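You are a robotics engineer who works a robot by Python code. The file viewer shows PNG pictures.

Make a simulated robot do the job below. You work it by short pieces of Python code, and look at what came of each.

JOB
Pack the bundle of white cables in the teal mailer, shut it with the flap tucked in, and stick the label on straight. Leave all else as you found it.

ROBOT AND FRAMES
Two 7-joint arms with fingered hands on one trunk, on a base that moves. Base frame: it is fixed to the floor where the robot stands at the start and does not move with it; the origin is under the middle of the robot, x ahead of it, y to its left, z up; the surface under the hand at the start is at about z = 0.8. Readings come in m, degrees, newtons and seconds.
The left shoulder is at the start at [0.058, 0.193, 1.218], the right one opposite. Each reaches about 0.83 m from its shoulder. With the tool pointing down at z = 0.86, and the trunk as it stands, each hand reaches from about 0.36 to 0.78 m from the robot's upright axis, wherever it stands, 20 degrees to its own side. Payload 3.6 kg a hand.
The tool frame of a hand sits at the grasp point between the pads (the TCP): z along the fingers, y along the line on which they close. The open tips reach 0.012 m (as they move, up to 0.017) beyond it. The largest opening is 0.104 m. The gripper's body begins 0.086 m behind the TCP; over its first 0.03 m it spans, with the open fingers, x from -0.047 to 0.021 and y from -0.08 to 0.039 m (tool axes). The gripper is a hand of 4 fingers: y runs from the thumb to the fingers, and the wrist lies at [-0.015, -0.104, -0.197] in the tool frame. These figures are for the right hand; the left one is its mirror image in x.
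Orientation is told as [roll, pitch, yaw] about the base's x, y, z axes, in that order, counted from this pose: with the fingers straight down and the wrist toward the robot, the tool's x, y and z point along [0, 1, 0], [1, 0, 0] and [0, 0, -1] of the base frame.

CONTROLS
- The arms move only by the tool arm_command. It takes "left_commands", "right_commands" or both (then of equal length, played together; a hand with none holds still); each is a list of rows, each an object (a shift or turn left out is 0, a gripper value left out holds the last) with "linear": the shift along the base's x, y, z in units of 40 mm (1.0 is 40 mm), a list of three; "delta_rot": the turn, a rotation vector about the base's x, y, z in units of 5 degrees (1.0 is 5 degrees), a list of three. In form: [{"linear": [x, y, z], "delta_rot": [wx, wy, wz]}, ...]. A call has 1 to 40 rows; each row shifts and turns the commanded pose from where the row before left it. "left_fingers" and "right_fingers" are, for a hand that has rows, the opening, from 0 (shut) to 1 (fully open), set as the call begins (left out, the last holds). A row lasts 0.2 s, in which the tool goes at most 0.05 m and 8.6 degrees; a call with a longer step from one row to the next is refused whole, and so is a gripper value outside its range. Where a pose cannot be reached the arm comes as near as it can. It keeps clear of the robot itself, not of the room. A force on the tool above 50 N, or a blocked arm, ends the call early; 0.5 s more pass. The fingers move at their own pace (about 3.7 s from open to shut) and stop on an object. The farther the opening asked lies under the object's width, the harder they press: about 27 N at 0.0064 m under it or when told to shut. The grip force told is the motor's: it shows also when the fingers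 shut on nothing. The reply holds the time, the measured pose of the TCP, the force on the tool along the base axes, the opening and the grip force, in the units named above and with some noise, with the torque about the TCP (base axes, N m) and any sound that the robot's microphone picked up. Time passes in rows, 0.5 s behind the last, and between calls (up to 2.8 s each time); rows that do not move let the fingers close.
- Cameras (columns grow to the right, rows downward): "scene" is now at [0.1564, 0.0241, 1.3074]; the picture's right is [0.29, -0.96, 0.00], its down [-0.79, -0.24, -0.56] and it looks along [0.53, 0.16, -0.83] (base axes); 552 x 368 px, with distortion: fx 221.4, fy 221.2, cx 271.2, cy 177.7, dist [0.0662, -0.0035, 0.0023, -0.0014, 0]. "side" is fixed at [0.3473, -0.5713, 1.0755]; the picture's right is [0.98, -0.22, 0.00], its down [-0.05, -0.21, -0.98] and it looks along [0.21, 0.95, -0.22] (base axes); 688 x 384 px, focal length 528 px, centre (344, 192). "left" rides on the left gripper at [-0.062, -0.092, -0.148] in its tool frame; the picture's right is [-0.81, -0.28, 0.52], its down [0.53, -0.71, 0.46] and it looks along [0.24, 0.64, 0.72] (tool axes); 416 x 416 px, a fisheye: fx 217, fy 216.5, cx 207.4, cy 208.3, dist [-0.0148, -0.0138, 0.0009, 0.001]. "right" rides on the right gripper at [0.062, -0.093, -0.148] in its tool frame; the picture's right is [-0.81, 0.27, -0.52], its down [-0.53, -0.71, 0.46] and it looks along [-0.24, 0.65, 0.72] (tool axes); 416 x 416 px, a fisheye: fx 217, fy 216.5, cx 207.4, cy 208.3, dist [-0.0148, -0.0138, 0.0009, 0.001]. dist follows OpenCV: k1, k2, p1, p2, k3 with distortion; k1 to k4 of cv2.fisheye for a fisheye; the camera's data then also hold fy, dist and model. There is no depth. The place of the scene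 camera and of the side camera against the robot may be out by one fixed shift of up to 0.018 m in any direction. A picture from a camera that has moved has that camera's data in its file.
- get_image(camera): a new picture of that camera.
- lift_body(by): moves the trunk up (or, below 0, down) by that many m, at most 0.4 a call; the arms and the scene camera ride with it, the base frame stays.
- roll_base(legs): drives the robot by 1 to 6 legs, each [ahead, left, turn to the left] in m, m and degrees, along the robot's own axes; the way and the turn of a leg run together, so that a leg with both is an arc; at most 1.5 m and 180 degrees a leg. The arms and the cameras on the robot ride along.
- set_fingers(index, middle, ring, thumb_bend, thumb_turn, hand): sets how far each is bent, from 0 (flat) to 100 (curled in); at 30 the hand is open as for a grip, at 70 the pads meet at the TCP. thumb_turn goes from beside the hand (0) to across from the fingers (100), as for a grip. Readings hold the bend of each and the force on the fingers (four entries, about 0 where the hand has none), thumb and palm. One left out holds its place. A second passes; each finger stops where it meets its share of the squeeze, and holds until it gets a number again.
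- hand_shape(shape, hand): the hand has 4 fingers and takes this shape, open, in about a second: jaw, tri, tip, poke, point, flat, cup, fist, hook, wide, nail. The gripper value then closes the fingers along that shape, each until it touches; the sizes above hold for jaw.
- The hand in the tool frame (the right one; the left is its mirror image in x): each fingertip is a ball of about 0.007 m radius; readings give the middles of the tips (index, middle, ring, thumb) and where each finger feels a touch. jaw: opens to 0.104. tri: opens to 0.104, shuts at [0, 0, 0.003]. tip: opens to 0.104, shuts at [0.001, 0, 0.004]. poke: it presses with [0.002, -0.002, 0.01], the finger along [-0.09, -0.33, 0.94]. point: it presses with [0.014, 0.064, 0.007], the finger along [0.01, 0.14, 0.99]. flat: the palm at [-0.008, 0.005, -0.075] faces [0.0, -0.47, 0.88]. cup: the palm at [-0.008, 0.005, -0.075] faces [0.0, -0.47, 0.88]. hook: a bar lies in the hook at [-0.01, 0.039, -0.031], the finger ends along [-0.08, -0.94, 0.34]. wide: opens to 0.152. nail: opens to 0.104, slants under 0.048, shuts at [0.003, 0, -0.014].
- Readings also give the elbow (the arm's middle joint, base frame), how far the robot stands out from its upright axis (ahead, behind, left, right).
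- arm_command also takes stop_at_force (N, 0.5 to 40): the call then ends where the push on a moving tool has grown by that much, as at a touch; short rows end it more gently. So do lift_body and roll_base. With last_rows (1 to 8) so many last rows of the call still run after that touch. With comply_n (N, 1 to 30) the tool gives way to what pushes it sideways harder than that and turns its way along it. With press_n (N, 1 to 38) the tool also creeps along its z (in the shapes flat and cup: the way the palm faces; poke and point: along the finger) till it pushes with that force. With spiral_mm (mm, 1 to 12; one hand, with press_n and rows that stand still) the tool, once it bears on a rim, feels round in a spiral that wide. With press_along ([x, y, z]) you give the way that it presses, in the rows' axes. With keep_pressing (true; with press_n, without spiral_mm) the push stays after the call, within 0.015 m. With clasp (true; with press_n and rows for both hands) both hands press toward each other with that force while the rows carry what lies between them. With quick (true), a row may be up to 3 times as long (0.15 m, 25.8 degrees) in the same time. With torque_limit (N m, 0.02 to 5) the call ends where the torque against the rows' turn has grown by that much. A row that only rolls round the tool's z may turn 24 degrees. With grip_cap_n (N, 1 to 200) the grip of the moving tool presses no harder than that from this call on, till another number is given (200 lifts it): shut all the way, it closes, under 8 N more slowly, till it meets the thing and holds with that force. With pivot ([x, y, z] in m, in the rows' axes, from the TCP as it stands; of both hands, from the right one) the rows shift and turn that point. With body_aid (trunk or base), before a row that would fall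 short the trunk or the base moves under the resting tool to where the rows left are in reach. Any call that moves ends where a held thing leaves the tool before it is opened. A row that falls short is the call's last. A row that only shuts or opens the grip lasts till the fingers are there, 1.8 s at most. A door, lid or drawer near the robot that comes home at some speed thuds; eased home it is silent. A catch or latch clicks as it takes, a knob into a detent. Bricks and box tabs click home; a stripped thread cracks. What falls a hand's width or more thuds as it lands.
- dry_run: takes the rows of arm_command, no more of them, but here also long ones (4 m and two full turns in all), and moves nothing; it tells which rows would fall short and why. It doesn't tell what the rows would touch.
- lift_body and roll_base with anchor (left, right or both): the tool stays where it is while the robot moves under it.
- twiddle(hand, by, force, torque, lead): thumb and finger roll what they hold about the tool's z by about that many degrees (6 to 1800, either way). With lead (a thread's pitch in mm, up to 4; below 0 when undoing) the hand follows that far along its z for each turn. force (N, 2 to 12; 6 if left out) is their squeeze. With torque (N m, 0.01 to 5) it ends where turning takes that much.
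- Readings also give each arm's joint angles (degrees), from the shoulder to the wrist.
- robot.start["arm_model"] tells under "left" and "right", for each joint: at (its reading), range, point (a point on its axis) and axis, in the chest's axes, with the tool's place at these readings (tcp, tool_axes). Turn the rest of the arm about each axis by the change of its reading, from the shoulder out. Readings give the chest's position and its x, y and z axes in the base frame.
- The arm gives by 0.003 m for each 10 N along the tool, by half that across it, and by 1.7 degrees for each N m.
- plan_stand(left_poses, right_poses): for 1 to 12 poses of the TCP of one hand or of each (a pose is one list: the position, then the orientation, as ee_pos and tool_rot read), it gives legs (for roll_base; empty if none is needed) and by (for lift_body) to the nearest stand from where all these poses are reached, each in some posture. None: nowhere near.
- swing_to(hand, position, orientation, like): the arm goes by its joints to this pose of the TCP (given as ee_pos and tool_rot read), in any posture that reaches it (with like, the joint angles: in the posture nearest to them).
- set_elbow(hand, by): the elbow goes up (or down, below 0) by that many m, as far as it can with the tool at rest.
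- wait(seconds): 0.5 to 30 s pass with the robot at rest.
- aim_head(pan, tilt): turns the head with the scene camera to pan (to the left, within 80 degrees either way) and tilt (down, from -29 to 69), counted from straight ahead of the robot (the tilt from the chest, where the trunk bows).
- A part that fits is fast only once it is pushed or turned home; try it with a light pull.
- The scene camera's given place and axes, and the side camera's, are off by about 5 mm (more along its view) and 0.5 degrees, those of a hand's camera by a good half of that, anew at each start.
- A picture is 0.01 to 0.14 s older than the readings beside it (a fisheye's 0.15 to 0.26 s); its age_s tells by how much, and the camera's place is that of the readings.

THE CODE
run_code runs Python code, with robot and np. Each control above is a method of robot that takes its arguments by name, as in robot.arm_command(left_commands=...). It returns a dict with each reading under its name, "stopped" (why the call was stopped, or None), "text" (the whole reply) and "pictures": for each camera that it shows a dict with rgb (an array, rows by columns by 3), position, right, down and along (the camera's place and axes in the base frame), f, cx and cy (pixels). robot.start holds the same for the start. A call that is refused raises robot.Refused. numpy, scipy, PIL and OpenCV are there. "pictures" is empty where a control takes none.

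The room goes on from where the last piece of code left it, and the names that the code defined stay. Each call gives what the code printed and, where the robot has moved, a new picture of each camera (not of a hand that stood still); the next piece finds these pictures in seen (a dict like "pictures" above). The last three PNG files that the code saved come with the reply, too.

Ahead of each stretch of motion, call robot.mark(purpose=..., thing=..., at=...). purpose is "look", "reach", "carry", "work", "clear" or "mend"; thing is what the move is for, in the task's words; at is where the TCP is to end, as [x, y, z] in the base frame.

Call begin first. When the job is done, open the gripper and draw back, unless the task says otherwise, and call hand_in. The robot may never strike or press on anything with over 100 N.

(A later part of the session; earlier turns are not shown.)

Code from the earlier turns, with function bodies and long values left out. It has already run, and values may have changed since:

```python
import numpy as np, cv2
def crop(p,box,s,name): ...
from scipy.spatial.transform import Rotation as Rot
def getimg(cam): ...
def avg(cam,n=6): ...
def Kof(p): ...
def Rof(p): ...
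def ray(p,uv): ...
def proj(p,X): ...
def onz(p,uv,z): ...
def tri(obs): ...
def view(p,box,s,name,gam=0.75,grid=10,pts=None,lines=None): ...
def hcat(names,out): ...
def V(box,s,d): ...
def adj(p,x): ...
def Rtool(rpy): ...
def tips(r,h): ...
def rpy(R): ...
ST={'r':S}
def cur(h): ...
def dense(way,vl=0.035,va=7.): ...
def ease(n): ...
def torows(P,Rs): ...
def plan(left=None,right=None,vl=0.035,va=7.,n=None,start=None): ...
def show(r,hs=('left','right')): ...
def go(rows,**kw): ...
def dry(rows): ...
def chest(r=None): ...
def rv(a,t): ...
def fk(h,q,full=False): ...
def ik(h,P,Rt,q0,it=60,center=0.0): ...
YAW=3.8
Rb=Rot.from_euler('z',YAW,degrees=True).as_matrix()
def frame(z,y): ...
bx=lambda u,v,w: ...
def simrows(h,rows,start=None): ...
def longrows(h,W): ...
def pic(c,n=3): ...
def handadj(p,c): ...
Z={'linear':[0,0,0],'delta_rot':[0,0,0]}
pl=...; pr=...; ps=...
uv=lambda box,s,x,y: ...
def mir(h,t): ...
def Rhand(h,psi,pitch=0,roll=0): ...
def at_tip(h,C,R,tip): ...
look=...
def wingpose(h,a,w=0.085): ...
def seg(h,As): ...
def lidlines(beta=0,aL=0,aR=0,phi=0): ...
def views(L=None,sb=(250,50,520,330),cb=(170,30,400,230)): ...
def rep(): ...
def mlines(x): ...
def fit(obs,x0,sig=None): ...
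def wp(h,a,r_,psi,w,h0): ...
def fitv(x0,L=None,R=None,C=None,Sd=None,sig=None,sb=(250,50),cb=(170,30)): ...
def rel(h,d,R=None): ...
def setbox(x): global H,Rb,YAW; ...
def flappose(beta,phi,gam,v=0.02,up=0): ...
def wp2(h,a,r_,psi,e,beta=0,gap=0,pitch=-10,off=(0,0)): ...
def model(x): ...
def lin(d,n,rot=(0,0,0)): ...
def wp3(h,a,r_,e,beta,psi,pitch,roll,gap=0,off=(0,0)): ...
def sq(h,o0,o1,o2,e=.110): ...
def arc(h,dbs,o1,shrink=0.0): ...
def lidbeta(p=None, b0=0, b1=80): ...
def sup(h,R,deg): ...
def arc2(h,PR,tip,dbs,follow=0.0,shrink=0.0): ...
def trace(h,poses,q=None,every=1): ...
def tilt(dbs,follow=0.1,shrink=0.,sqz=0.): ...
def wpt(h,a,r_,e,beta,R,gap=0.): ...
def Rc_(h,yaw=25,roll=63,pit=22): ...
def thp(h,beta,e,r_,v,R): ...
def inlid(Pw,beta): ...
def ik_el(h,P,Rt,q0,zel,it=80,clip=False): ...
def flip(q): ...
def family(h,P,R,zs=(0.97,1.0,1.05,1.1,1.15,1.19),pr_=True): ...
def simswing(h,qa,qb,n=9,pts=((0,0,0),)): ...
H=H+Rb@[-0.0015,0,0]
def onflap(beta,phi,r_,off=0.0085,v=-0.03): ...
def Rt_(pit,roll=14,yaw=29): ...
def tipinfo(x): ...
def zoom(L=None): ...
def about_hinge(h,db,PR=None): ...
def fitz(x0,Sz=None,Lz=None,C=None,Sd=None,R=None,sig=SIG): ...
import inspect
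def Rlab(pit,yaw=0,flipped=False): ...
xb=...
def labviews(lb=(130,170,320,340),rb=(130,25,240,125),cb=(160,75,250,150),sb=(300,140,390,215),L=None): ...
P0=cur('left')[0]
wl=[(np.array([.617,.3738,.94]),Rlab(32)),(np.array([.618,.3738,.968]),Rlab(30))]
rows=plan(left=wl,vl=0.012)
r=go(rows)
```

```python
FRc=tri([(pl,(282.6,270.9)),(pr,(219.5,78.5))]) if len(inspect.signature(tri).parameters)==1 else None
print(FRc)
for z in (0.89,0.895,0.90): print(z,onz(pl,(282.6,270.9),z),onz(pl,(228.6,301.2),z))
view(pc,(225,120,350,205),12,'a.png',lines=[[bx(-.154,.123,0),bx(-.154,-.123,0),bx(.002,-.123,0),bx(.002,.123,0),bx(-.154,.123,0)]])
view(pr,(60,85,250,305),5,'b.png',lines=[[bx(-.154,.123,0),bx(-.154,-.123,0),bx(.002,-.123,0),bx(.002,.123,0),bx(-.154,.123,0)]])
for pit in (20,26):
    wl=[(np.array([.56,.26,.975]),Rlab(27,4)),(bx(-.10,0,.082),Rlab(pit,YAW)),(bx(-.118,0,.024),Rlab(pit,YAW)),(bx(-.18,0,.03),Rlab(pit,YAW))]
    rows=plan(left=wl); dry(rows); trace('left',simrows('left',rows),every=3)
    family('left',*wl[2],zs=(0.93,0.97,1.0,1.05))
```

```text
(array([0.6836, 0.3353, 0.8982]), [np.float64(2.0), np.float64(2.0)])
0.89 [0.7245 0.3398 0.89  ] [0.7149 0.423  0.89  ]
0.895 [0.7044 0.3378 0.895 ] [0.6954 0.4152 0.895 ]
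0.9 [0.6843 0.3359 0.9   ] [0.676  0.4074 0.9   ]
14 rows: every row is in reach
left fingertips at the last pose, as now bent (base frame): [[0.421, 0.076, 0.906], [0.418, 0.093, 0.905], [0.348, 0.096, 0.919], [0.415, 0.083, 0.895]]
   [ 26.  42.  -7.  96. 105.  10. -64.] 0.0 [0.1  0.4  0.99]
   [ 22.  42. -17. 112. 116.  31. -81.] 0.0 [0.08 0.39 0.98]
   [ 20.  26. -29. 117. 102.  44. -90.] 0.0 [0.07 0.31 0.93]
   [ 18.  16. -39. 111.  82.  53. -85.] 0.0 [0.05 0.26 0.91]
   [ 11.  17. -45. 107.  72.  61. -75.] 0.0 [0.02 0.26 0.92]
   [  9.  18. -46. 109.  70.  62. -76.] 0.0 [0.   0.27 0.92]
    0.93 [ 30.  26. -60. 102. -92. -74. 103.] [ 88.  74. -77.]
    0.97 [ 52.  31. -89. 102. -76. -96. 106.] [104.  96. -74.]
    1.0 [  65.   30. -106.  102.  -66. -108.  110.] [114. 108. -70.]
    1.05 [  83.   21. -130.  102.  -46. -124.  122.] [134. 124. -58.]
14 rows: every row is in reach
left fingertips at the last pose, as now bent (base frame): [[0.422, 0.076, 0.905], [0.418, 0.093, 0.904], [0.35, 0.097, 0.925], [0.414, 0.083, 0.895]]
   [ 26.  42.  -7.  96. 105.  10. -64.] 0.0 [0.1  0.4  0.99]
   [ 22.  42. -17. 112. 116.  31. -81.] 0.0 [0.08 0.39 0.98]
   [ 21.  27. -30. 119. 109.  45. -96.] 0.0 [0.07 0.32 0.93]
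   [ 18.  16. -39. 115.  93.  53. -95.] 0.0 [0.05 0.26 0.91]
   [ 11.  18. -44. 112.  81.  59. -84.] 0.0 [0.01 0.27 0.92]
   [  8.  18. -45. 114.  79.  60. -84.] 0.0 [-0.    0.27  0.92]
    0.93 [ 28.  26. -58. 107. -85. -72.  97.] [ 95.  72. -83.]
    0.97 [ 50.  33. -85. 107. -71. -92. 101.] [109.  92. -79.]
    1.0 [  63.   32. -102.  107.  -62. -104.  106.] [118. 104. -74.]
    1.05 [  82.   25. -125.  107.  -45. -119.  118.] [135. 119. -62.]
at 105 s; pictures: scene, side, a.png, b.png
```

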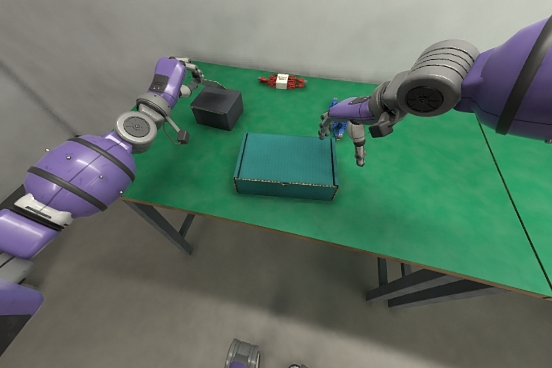

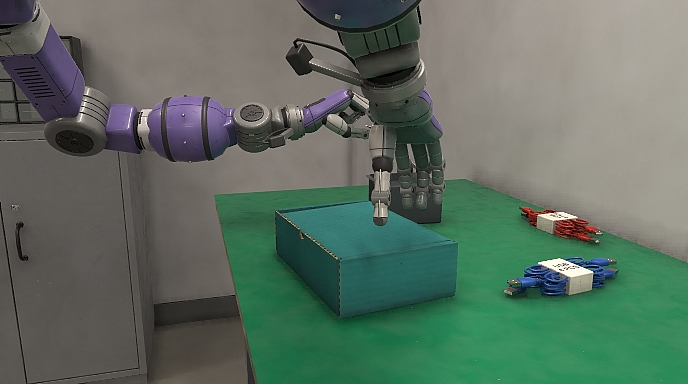

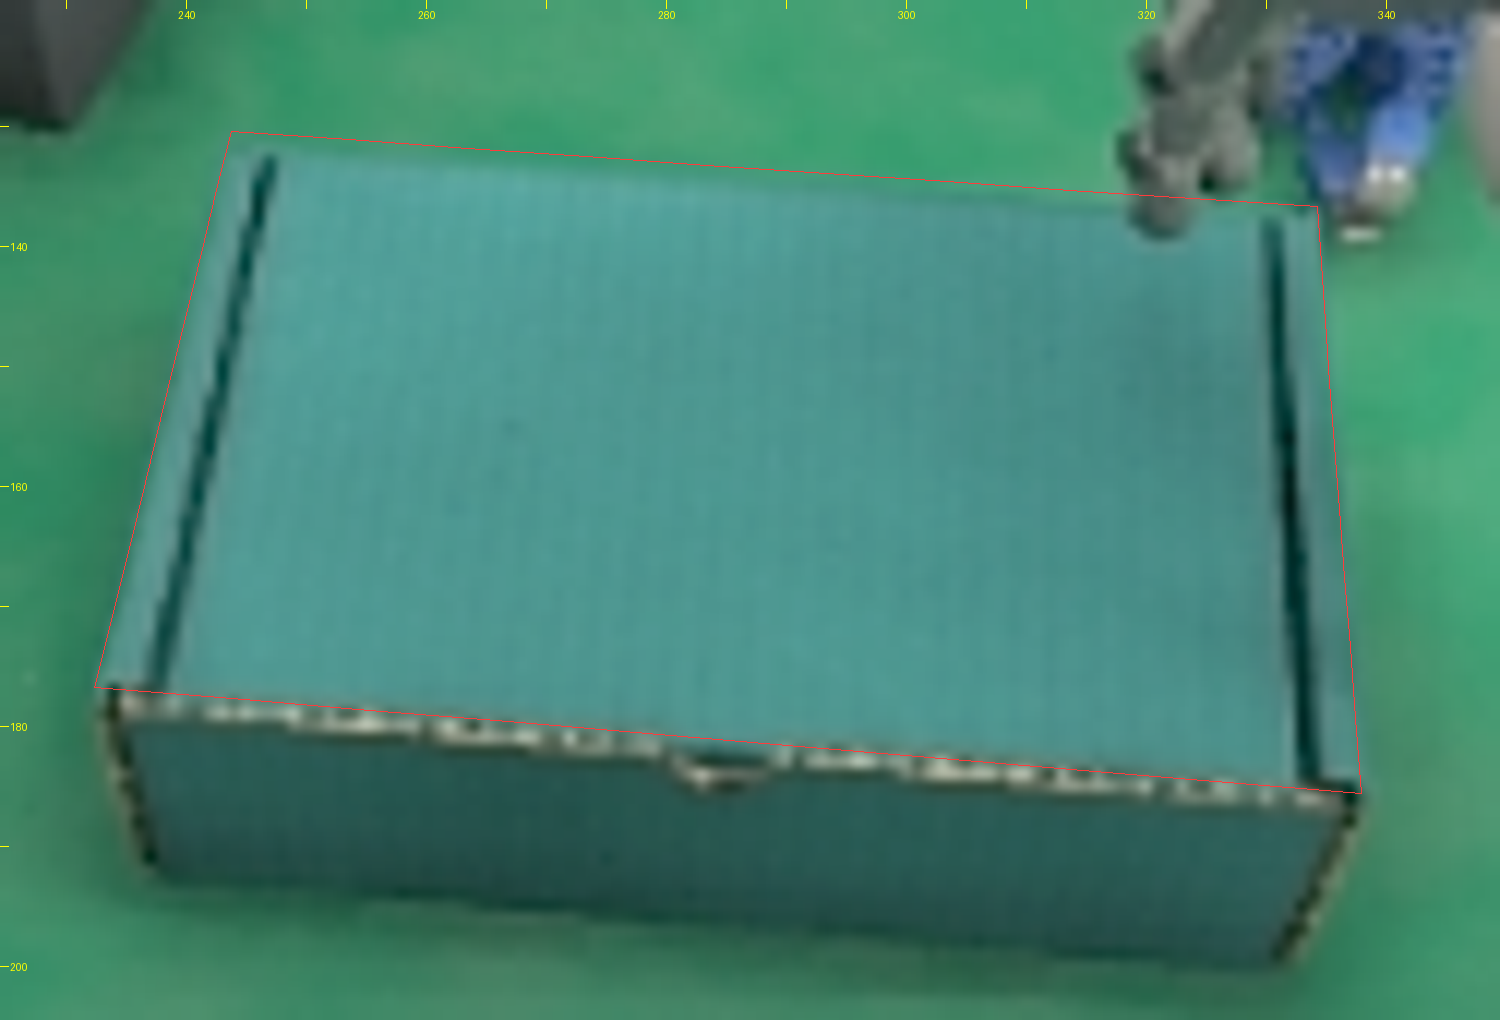

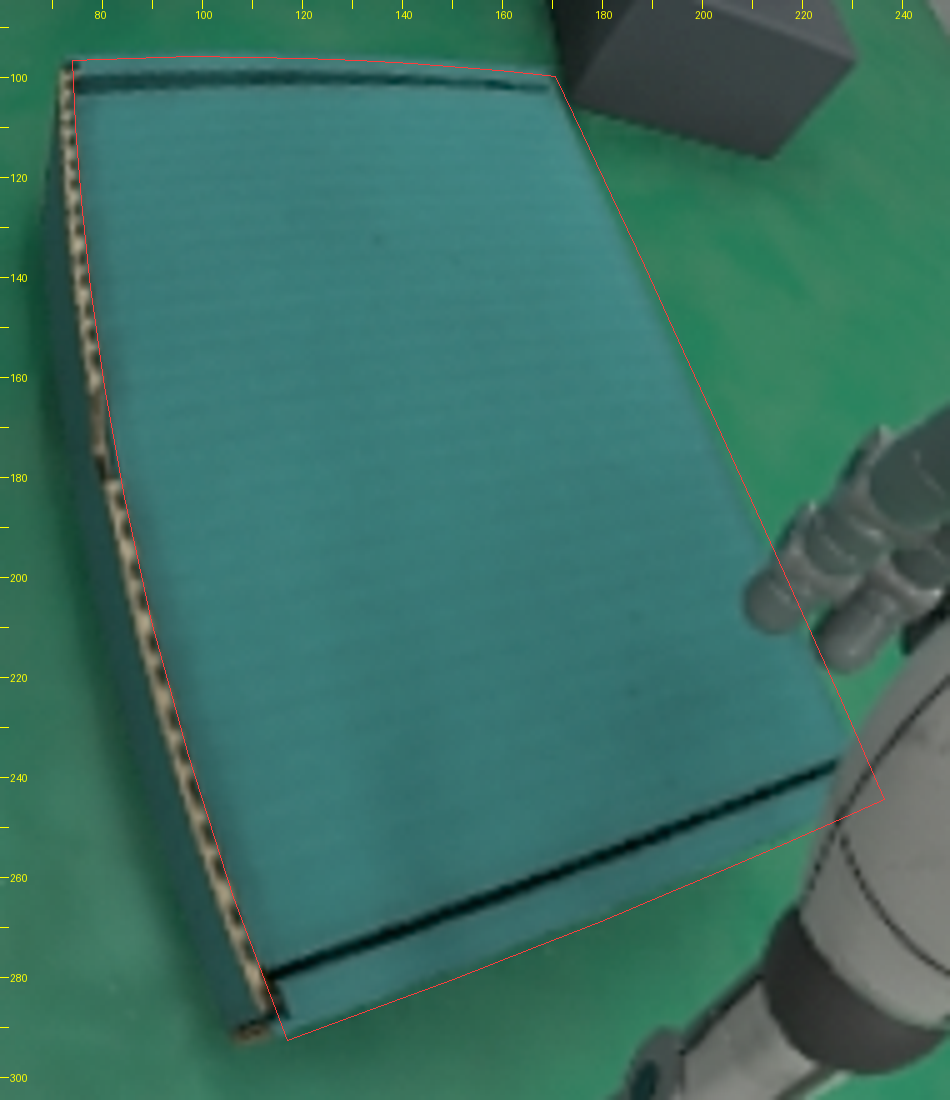

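```python
xb=np.array(xb); xb[:2]-=0.003*Rb[:2,0]; xb[6]=91; xb[9]=90; setbox(xb)
wl=[(np.array([.565,.27,.975]),Rlab(27,4)),(bx(-.093,0.001,.076),Rlab(22,YAW))]
rows=plan(left=wl,vl=0.03); d=dry(rows)
if 'every row' in d['text']:
    robot.mark(purpose='carry',thing='label',at=list(map(float,bx(-.113,0,.022))))
    r=go(rows); print(r['left_fingertips']); rep()
    LT=[[bx(-.018,.0385,0),bx(-.018,-.0385,0),bx(-.133,-.0385,-.002),bx(-.133,.0385,-.002),bx(-.018,.0385,0)]]
    labviews(lb=(120,180,350,360),rb=(30,70,250,270),cb=(225,110,350,205),sb=(270,130,420,250),L=LT)
```

```text
12 rows: every row is in reach
left fingertips at the last pose, as now bent (base frame): [[0.504, 0.094, 0.952], [0.5, 0.11, 0.951], [0.431, 0.114, 0.967], [0.497, 0.101, 0.941]]
t 107.9 stopped None
left ee_pos=[0.4983, 0.1005, 0.9473] tool_rot=[-0.6, -68.2, 12.1] contact_force=[-0.5, 0.7, 0.0] width=0.0008 gripper_force=7.7 finger forces=[2.5, 2.9, 0.0, 0.1, 4.7, 0.1] joint angles=[18.9, 15.1, -38.0, 111.4, 86.1, 51.8, -88.3]
left_touch [[-0.0091, 0.0, 0.003], [0.0092, -0.0006, 0.0028], None, [0.0013, -0.0007, 0.0028]]
left joints allow a turn about the tool's z of [90.0, -50.0]
[[-0.0084, 0.0049, 0.004], [0.0091, 0.0046, 0.0024], [0.0259, -0.004, -0.0662], [0.0011, -0.0058, 0.0027]]
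right tips in box [[-0.0449, -0.0791, 0.0412], [-0.0325, -0.09, 0.0437], [-0.012, -0.0963, 0.0474], [-0.1221, -0.1548, 0.0505]]
left tips in box [[-0.0852, -0.0087, 0.0794], [-0.0868, 0.0088, 0.0796], [-0.1537, 0.0256, 0.0971], [-0.0904, 0.0008, 0.0699]]
at 108 s; pictures: scene, left, side, a.png, b.png
```

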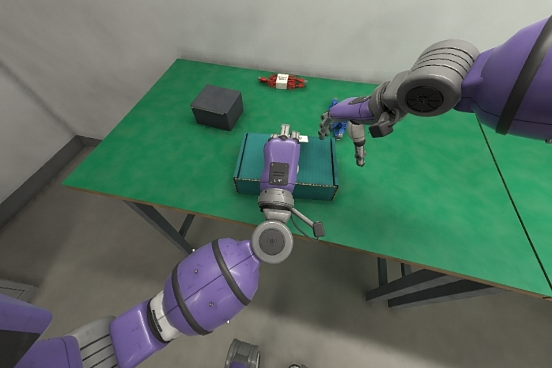

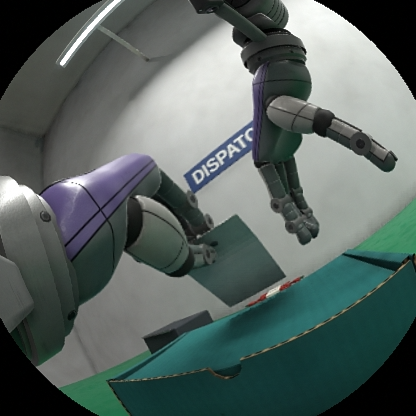

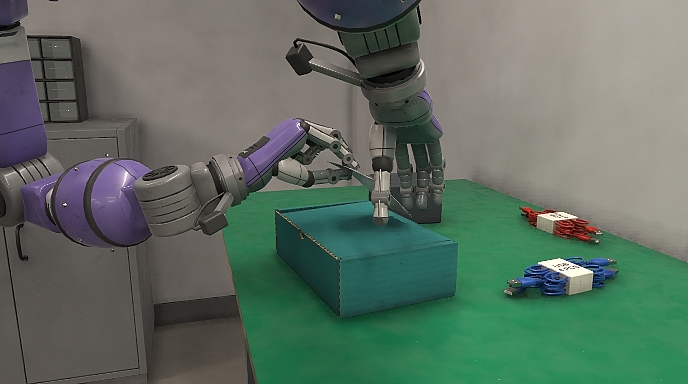

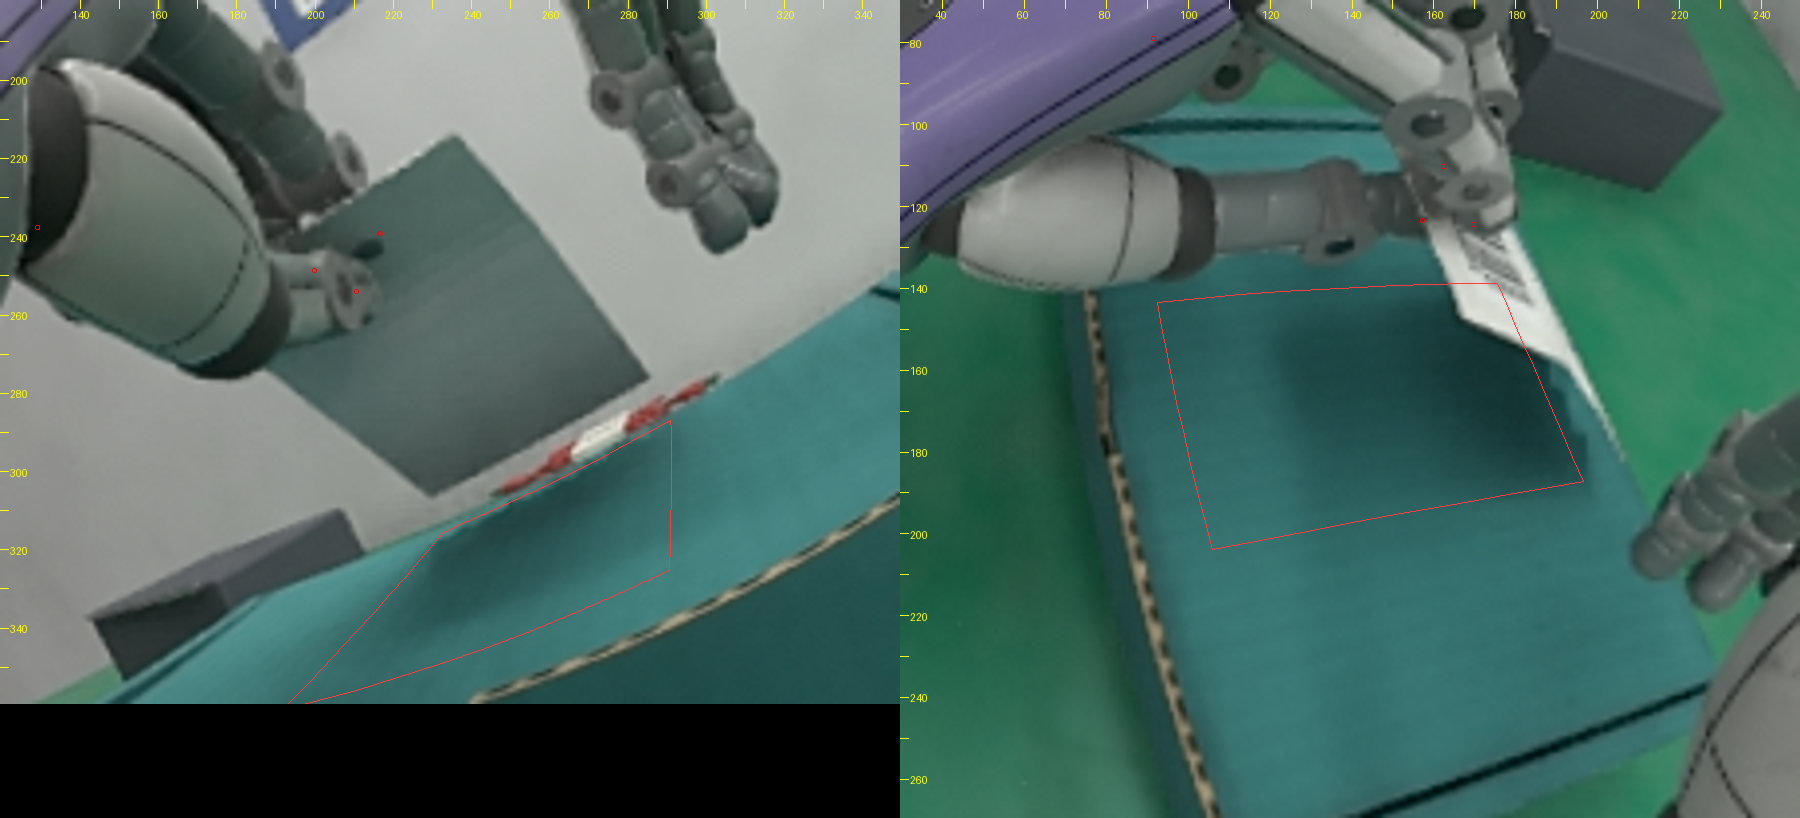

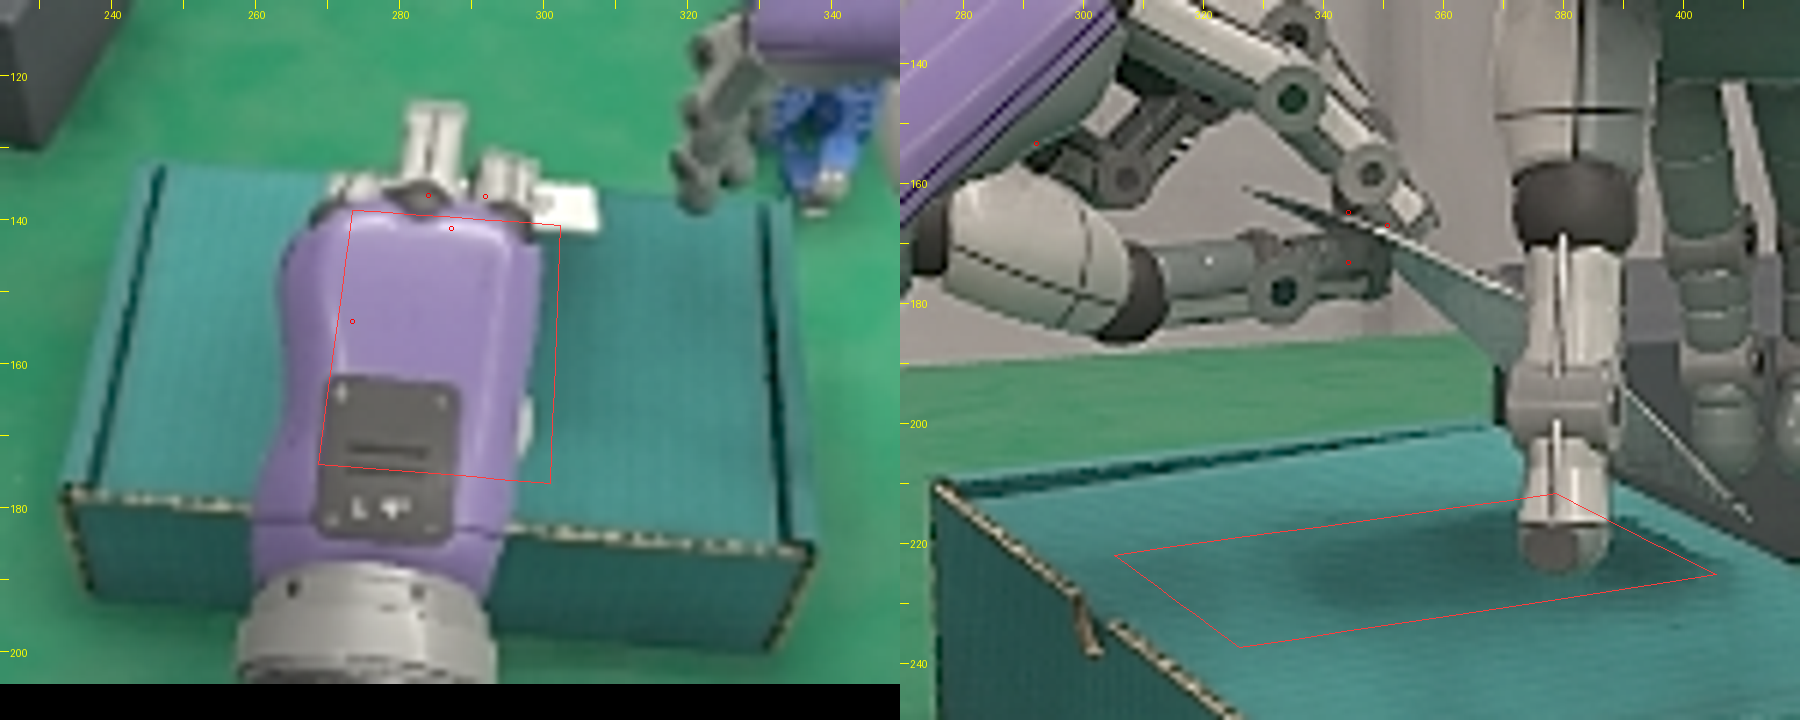

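```python
def px(box,x,y,second=False):
    s=900/(box[2]-box[0]); return (box[0]+(x-(900 if second else 0))/s-.5, box[1]+y/s-.5)
lb=(120,180,350,360);rb=(30,70,250,270);cb=(225,110,350,205);sb=(270,130,420,250)
inb=lambda P:((np.array(P)-H)@Rb).round(4)
A,e=tri([(pl,px(lb,650,378)),(pr,px(rb,1624,462,1)),(ps,px(sb,1751,523,1))]);print('far right',inb(A),e)
B,e=tri([(pl,px(lb,454,132)),(pr,px(rb,1460,317,1)),(pc,px(cb,599,232))]);print('near right',inb(B),e)
o,dr=ray(pl,px(lb,433,498))
for w in (0.008,0.010,0.012,0.014): print(w,inb(onz(pl,px(lb,433,498),.871+w)),inb(onz(pl,px(lb,650,378),.871+w)))
# near edge direction
print('near edge',inb(onz(pr,px(rb,1460,317,1),B[2])),inb(onz(pr,px(rb,1403,180,1),B[2])))
o,dr=ray(ps,px(sb,1238,186,1)); ob=(o-H)@Rb; db=dr@Rb; t=(inb(B)[1]+0.077-ob[1])/db[1]; print('near left (side)',ob+t*db)
print('chord',np.linalg.norm(A-B),'yaw of right edge',np.degrees(np.arctan2(*(inb(A)-inb(B))[[1,0]])))
```

```text
far right [-0.01   -0.0389  0.0122] [np.float64(1.4), np.float64(0.4), np.float64(1.0)]
near right [-0.1036 -0.0396  0.0865] [np.float64(2.3), np.float64(1.0), np.float64(2.8)]
0.008 [0.0092 0.047  0.008 ] [ 0.0344 -0.0341  0.008 ]
0.01 [-0.0059  0.041   0.01  ] [ 0.018  -0.0357  0.01  ]
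0.012 [-0.0209  0.0351  0.012 ] [ 0.0015 -0.0372  0.012 ]
0.014 [-0.036   0.0291  0.014 ] [-0.0149 -0.0387  0.014 ]
near edge [-0.1029 -0.0385  0.0865] [-0.1036 -0.0035  0.0865]
near left (side) [-0.1019  0.0374  0.0823]
chord 0.11957354011213986 yaw of right edge 0.42848608927329035
at 108 s; pictures: none, as the robot has not moved
```

```python
Rl=lambda pit:Rb@Rot.from_euler('x',0.8,degrees=True).as_matrix()@Rlab(pit,-0.9)
wl=[(bx(-.0975,0.0005,.063),Rl(22)),(bx(-.1055,0.0005,.052),Rl(22)),(bx(-.112,0.0005,.039),Rl(23)),(bx(-.1165,0.0005,.021),Rl(24))]
rows=plan(left=wl,vl=0.009); d=dry(rows)
if 'every row' in d['text']:
    r=go(rows); print(r['left_fingertips']); rep()
    LT=[[bx(-.015,.039,0),bx(-.015,-.039,0),bx(-.135,-.039,-.002),bx(-.135,.039,-.002),bx(-.015,.039,0)]]
    labviews(lb=lb,rb=rb,cb=cb,sb=(270,150,420,270),L=LT)
```

```text
9 rows: every row is in reach
left fingertips at the last pose, as now bent (base frame): [[0.479, 0.088, 0.895], [0.475, 0.106, 0.895], [0.407, 0.11, 0.916], [0.471, 0.097, 0.886]]
t 110.2 stopped None
left ee_pos=[0.4708, 0.0958, 0.893] tool_rot=[1.9, -66.2, 8.7] contact_force=[-0.8, -0.5, 0.8] width=0.0008 gripper_force=8.4 finger forces=[2.6, 2.9, 0.0, 0.0, 4.9, 0.0] joint angles=[15.3, 16.6, -40.8, 105.5, 79.5, 54.8, -79.2]
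left_touch [[-0.0091, 0.0, 0.003], [0.0093, -0.0004, 0.003], None, [0.0003, -0.0015, 0.0024]]
left joints allow a turn about the tool's z of [90.0, -50.0]
[[-0.0084, 0.0049, 0.004], [0.0091, 0.0046, 0.0024], [0.0259, -0.004, -0.0662], [0.0011, -0.0058, 0.0027]]
right tips in box [[-0.0449, -0.0791, 0.0412], [-0.0325, -0.09, 0.0437], [-0.012, -0.0963, 0.0474], [-0.1221, -0.1548, 0.0505]]
left tips in box [[-0.1132, -0.008, 0.0248], [-0.1144, 0.0096, 0.0254], [-0.1804, 0.0273, 0.0454], [-0.1185, 0.0018, 0.0156]]
Traceback (most recent call last):
  File "code79", line 3, in labviews
    look(); T=tips(ST['r'],'left')
    ~~~~^^
  File "code14", line 22, in look
    pr=pic('right');ps=pic('side');pl=pic('left');pc=pic('scene')
  File "code8", line 5, in pic
    def pic(c,n=3): return adj(avg(c,n),CAL[c]) if c in('scene','side') else handadj(avg(c,n),c)
                                                                             ~~~~~~~^^^^^^^^^^^^
  File "code8", line 7, in handadj
    R=Rof(p)@Rof(A[c]).T; return adj(p,np.r_[R@CAL[c][:3],R@CAL[c][3:]])
                 ~^^^
IndexError: only integers, slices (`:`), ellipsis (`...`), numpy.newaxis (`None`) and integer or boolean arrays are valid indices
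at 110 s; pictures: scene, left, side
```

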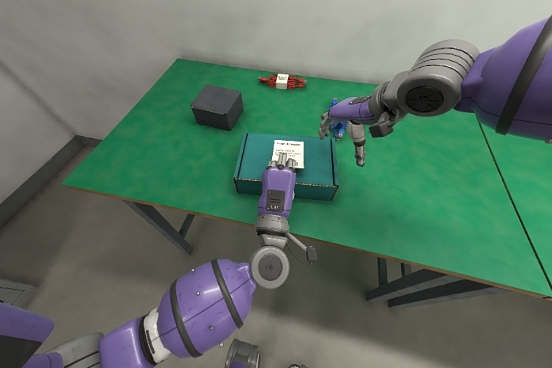

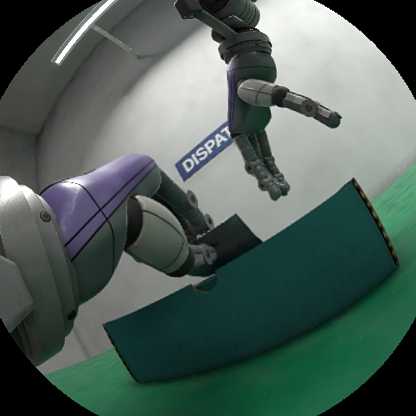

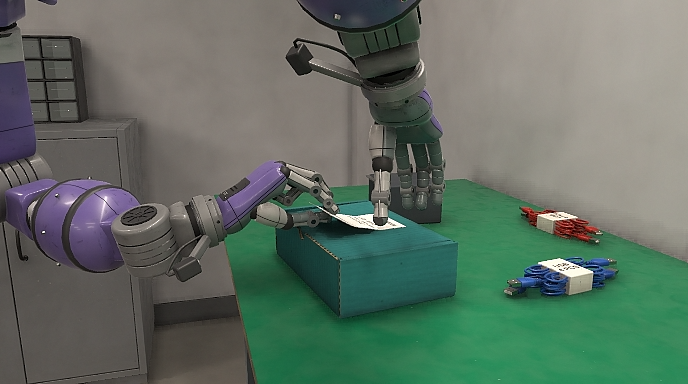

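```python
old=pr
A=robot.start['pictures']; print(A.keys())
new=pic('right')
for k in ('position','right','down','along'): print(k,np.round(old[k],4),np.round(new[k],4))
labviews(lb=lb,rb=rb,cb=cb,sb=(270,150,420,270),L=LT)
view(pr,(60,90,230,290),7,'c.png',gam=1)
```

```text
dict_keys(['scene', 'right', 'left', 'side'])
position [ 0.4285 -0.0353  1.0685] [ 0.4285 -0.0353  1.0685]
right [ 0.8064 -0.2339  0.543 ] [ 0.8064 -0.234   0.5429]
down [-0.002  -0.9195 -0.3931] [-0.0021 -0.9195 -0.3931]
along [ 0.5912  0.3159 -0.742 ] [ 0.5912  0.3158 -0.742 ]
at 110 s; pictures: a.png, b.png, c.png
```

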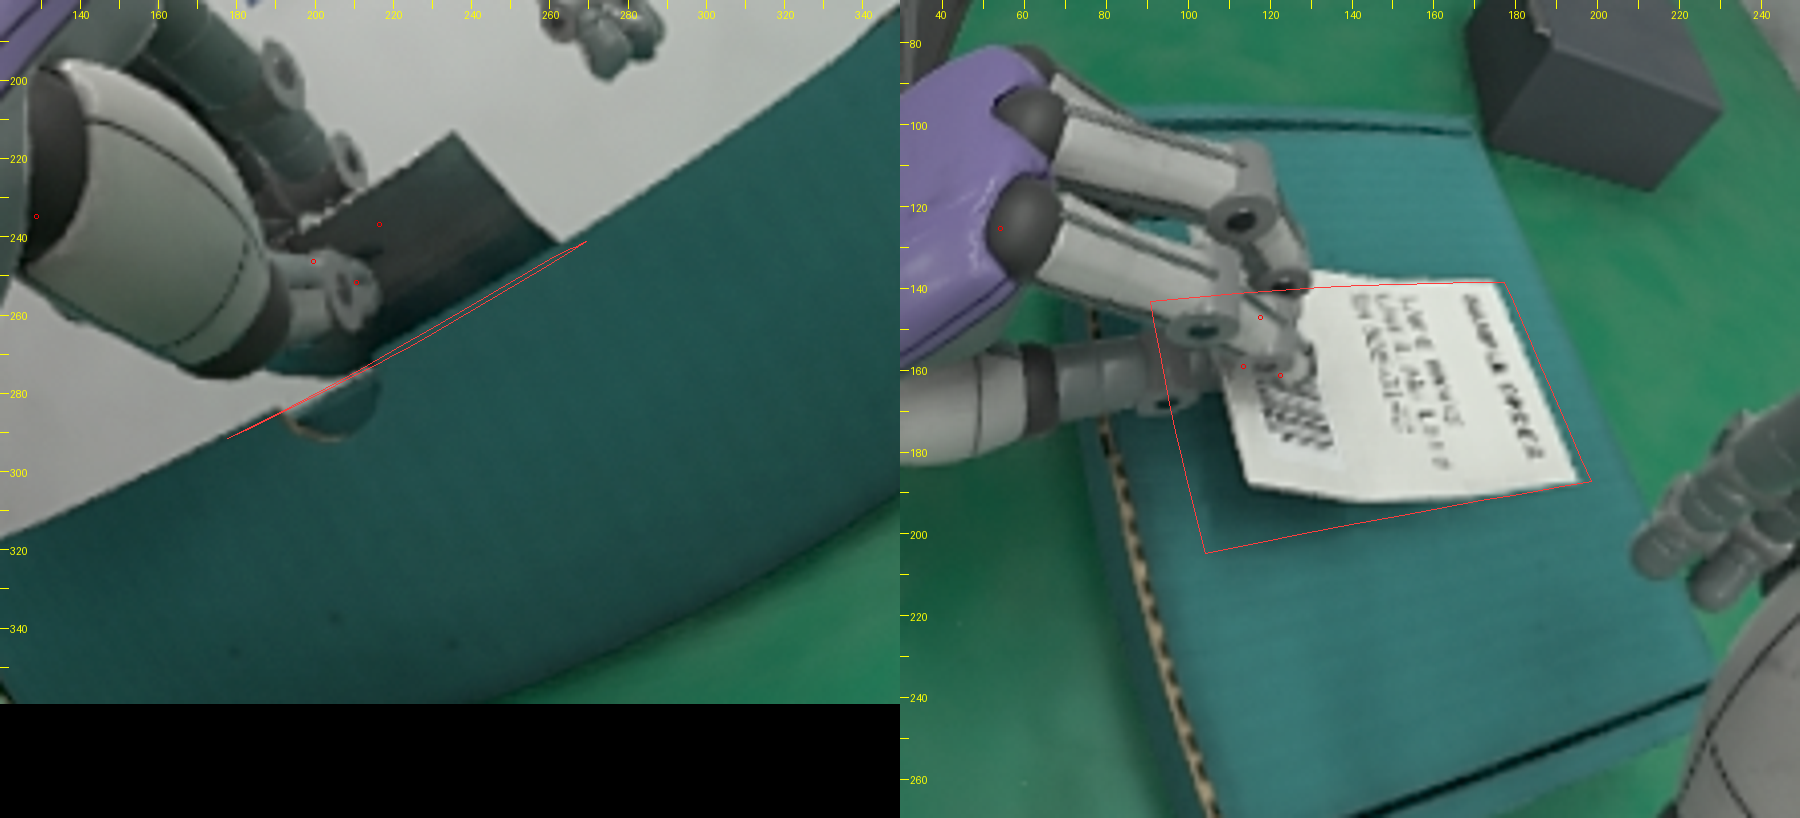

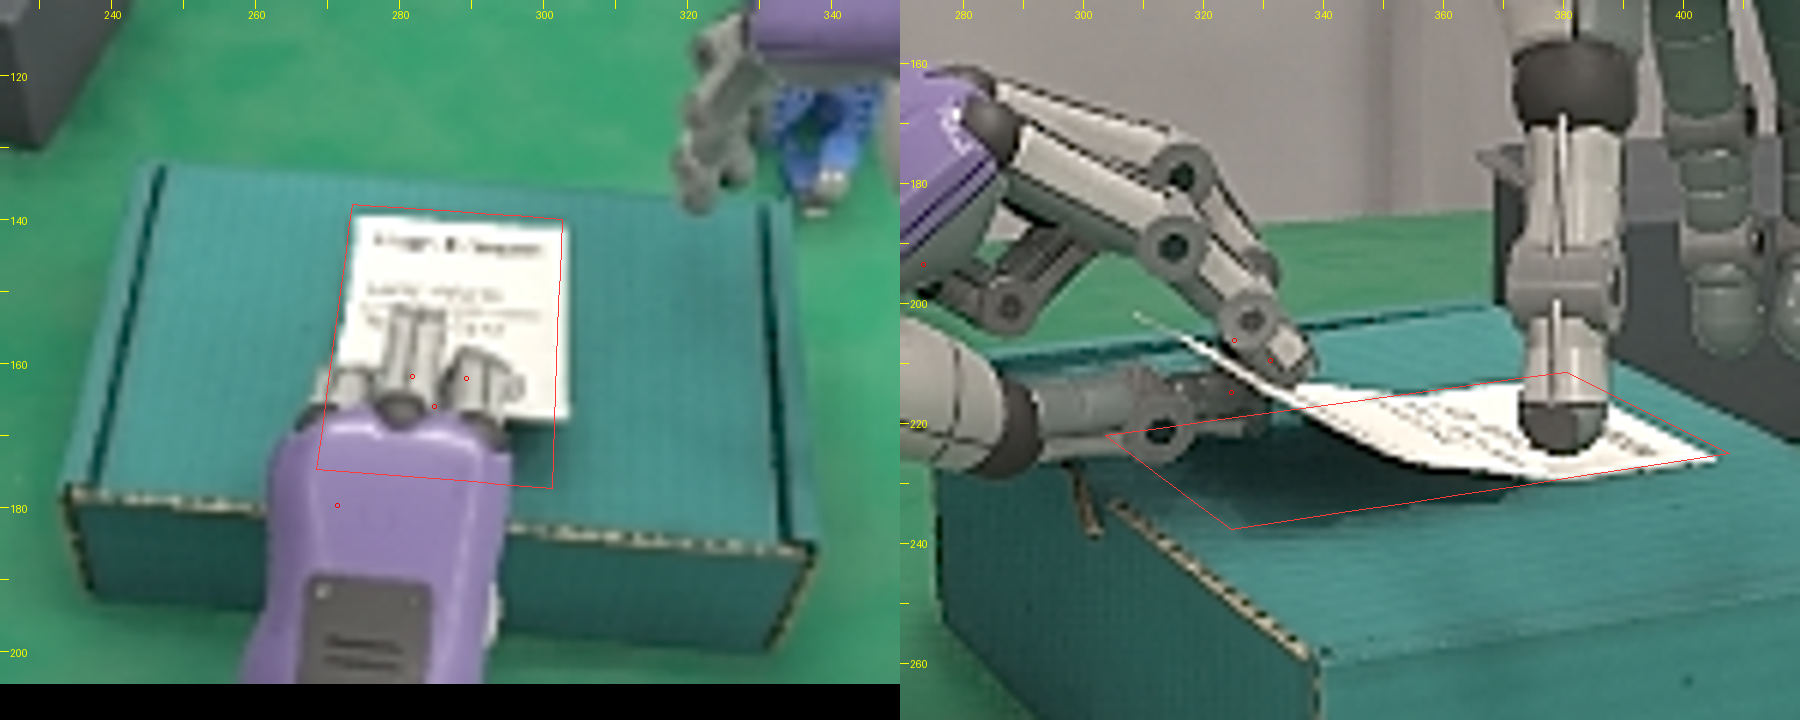

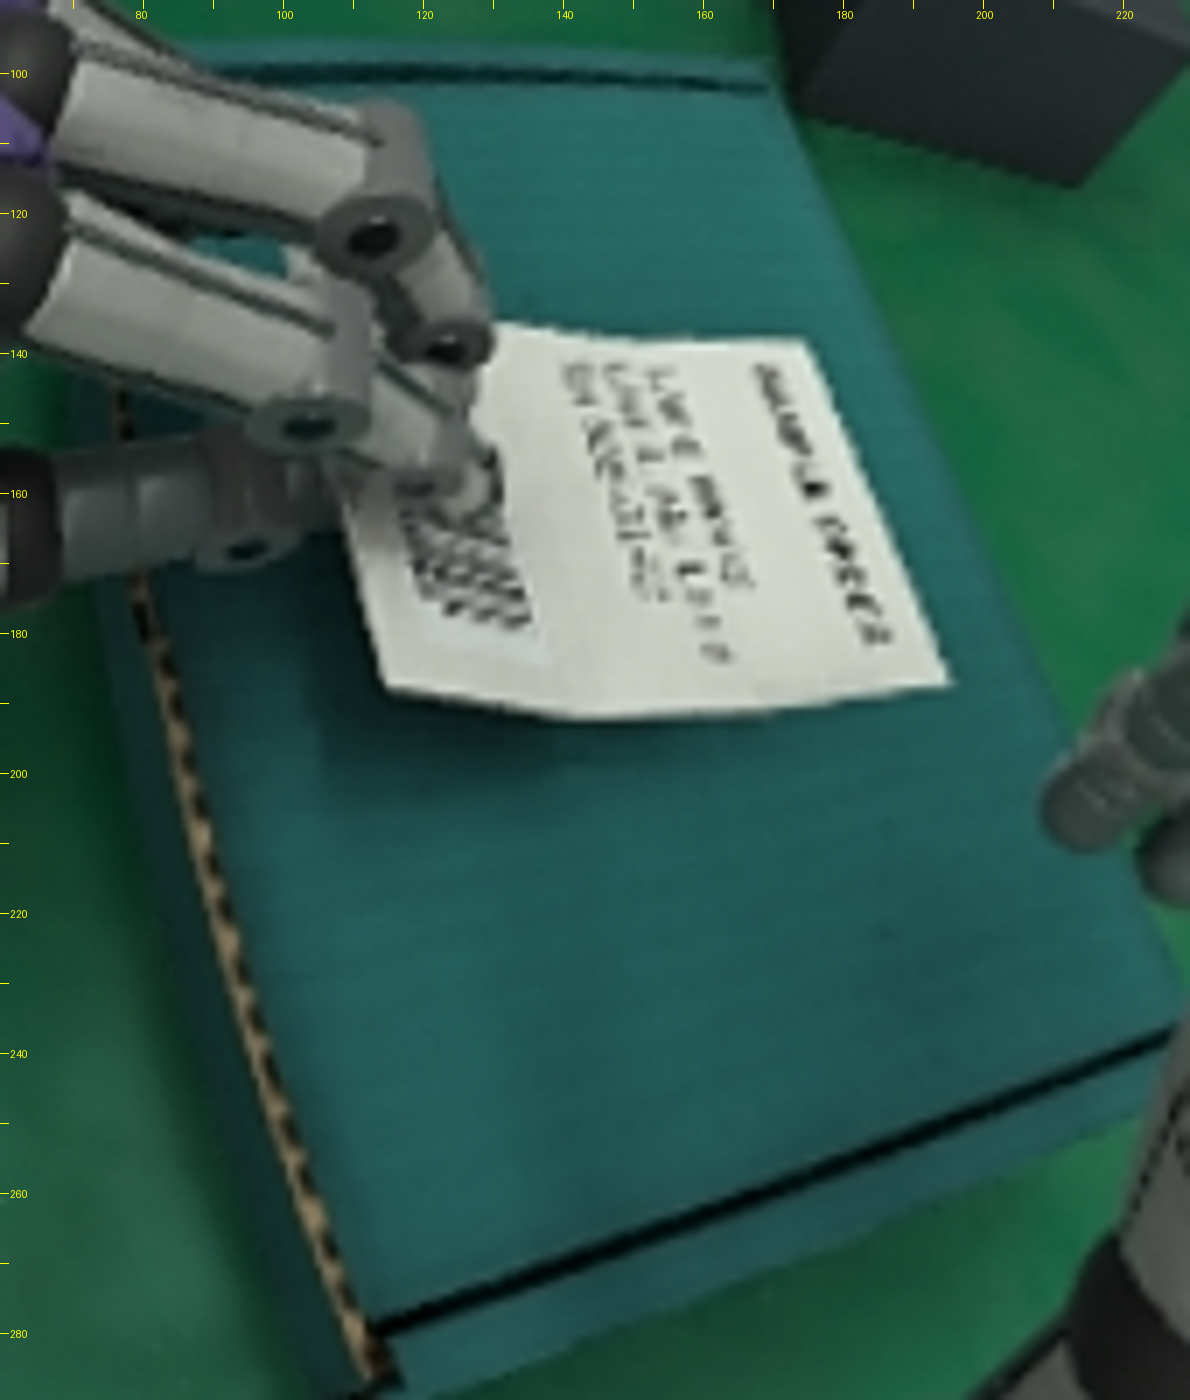

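```python
P,R=cur('right')
wr=[(P+Rb@[0.004,0.05,-0.008],R),(P+Rb@[0.005,0.082,-0.027],R)]
rows=plan(right=wr,vl=0.025); d=dry(rows)
if 'every row' in d['text']:
    robot.mark(purpose='reach',thing='label',at=list(map(float,wr[-1][0])))
    r=go(rows); rep()
    if r['stopped'] is None:
        robot.mark(purpose='work',thing='label',at=list(map(float,wr[-1][0]-[0,0,0.008])))
        r=go({'right_commands':[Z]*5},press_n=5,press_along=[0,0,-1]); rep(); print(r['left_finger forces'],r['left_contact_force'])
    labviews(lb=lb,rb=(90,110,300,310),cb=cb,sb=(270,150,420,270),L=LT)
```

```text
6 rows: every row is in reach
right fingertips at the last pose, as now bent (base frame): [[0.546, 0.117, 0.888], [0.56, 0.108, 0.89], [0.581, 0.106, 0.893], [0.486, 0.026, 0.897]]
t 111.8 stopped None
right ee_pos=[0.5216, 0.0744, 0.8943] tool_rot=[-2.8, 3.0, 52.8] contact_force=[-0.7, 0.9, -0.6] width=0.0948 gripper_force=0.1 finger forces=[0.0, 0.0, 0.0, 0.1, 0.1, 0.0] joint angles=[113.0, 15.9, -111.7, 89.3, -112.1, 38.7, -146.8]
left_touch [[-0.009, 0.0004, 0.0036], [0.0091, -0.0015, 0.0022], None, [0.0009, -0.0008, 0.0026]]
right joints allow a turn about the tool's z of [130.0, -10.0]
right tips in box [[-0.042, 0.0054, 0.0158], [-0.0296, -0.0055, 0.0183], [-0.0092, -0.0118, 0.022], [-0.1192, -0.0703, 0.0251]]
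left tips in box [[-0.1142, -0.0081, 0.0262], [-0.1144, 0.0093, 0.0256], [-0.1803, 0.027, 0.0458], [-0.1193, 0.0009, 0.0154]]
t 113.3 stopped None
right ee_pos=[0.5223, 0.0739, 0.8843] tool_rot=[-2.8, 2.8, 52.9] contact_force=[0.7, -0.3, 0.6] width=0.0947 gripper_force=0.4 finger forces=[1.0, 0.1, 0.0, 0.1, 0.0, 0.1] joint angles=[111.8, 15.7, -112.0, 88.4, -113.4, 37.8, -146.5]
left_mean force [-0.05, 0.17, -0.03]
left_touch [[-0.0088, 0.0006, 0.003], [0.0102, -0.0005, 0.0031], None, [0.0009, -0.0011, 0.0032]]
right_mean force [-0.01, 0.0, 0.3]
right_touch [[0.0094, 0.0529, 0.0105], None, None, None]
right joints allow a turn about the tool's z of [130.0, -10.0]
right tips in box [[-0.0415, 0.0049, 0.006], [-0.0291, -0.006, 0.0085], [-0.0086, -0.0123, 0.0122], [-0.1186, -0.071, 0.0148]]
left tips in box [[-0.1142, -0.0081, 0.0261], [-0.1144, 0.0094, 0.0256], [-0.1803, 0.0269, 0.0457], [-0.1193, 0.0009, 0.0153]]
[2.8, 2.7, 0.1, 0.1, 5.4, 0.0] [-0.2, -0.2, -0.4]
at 113 s; pictures: scene, right, side, a.png, b.png
```

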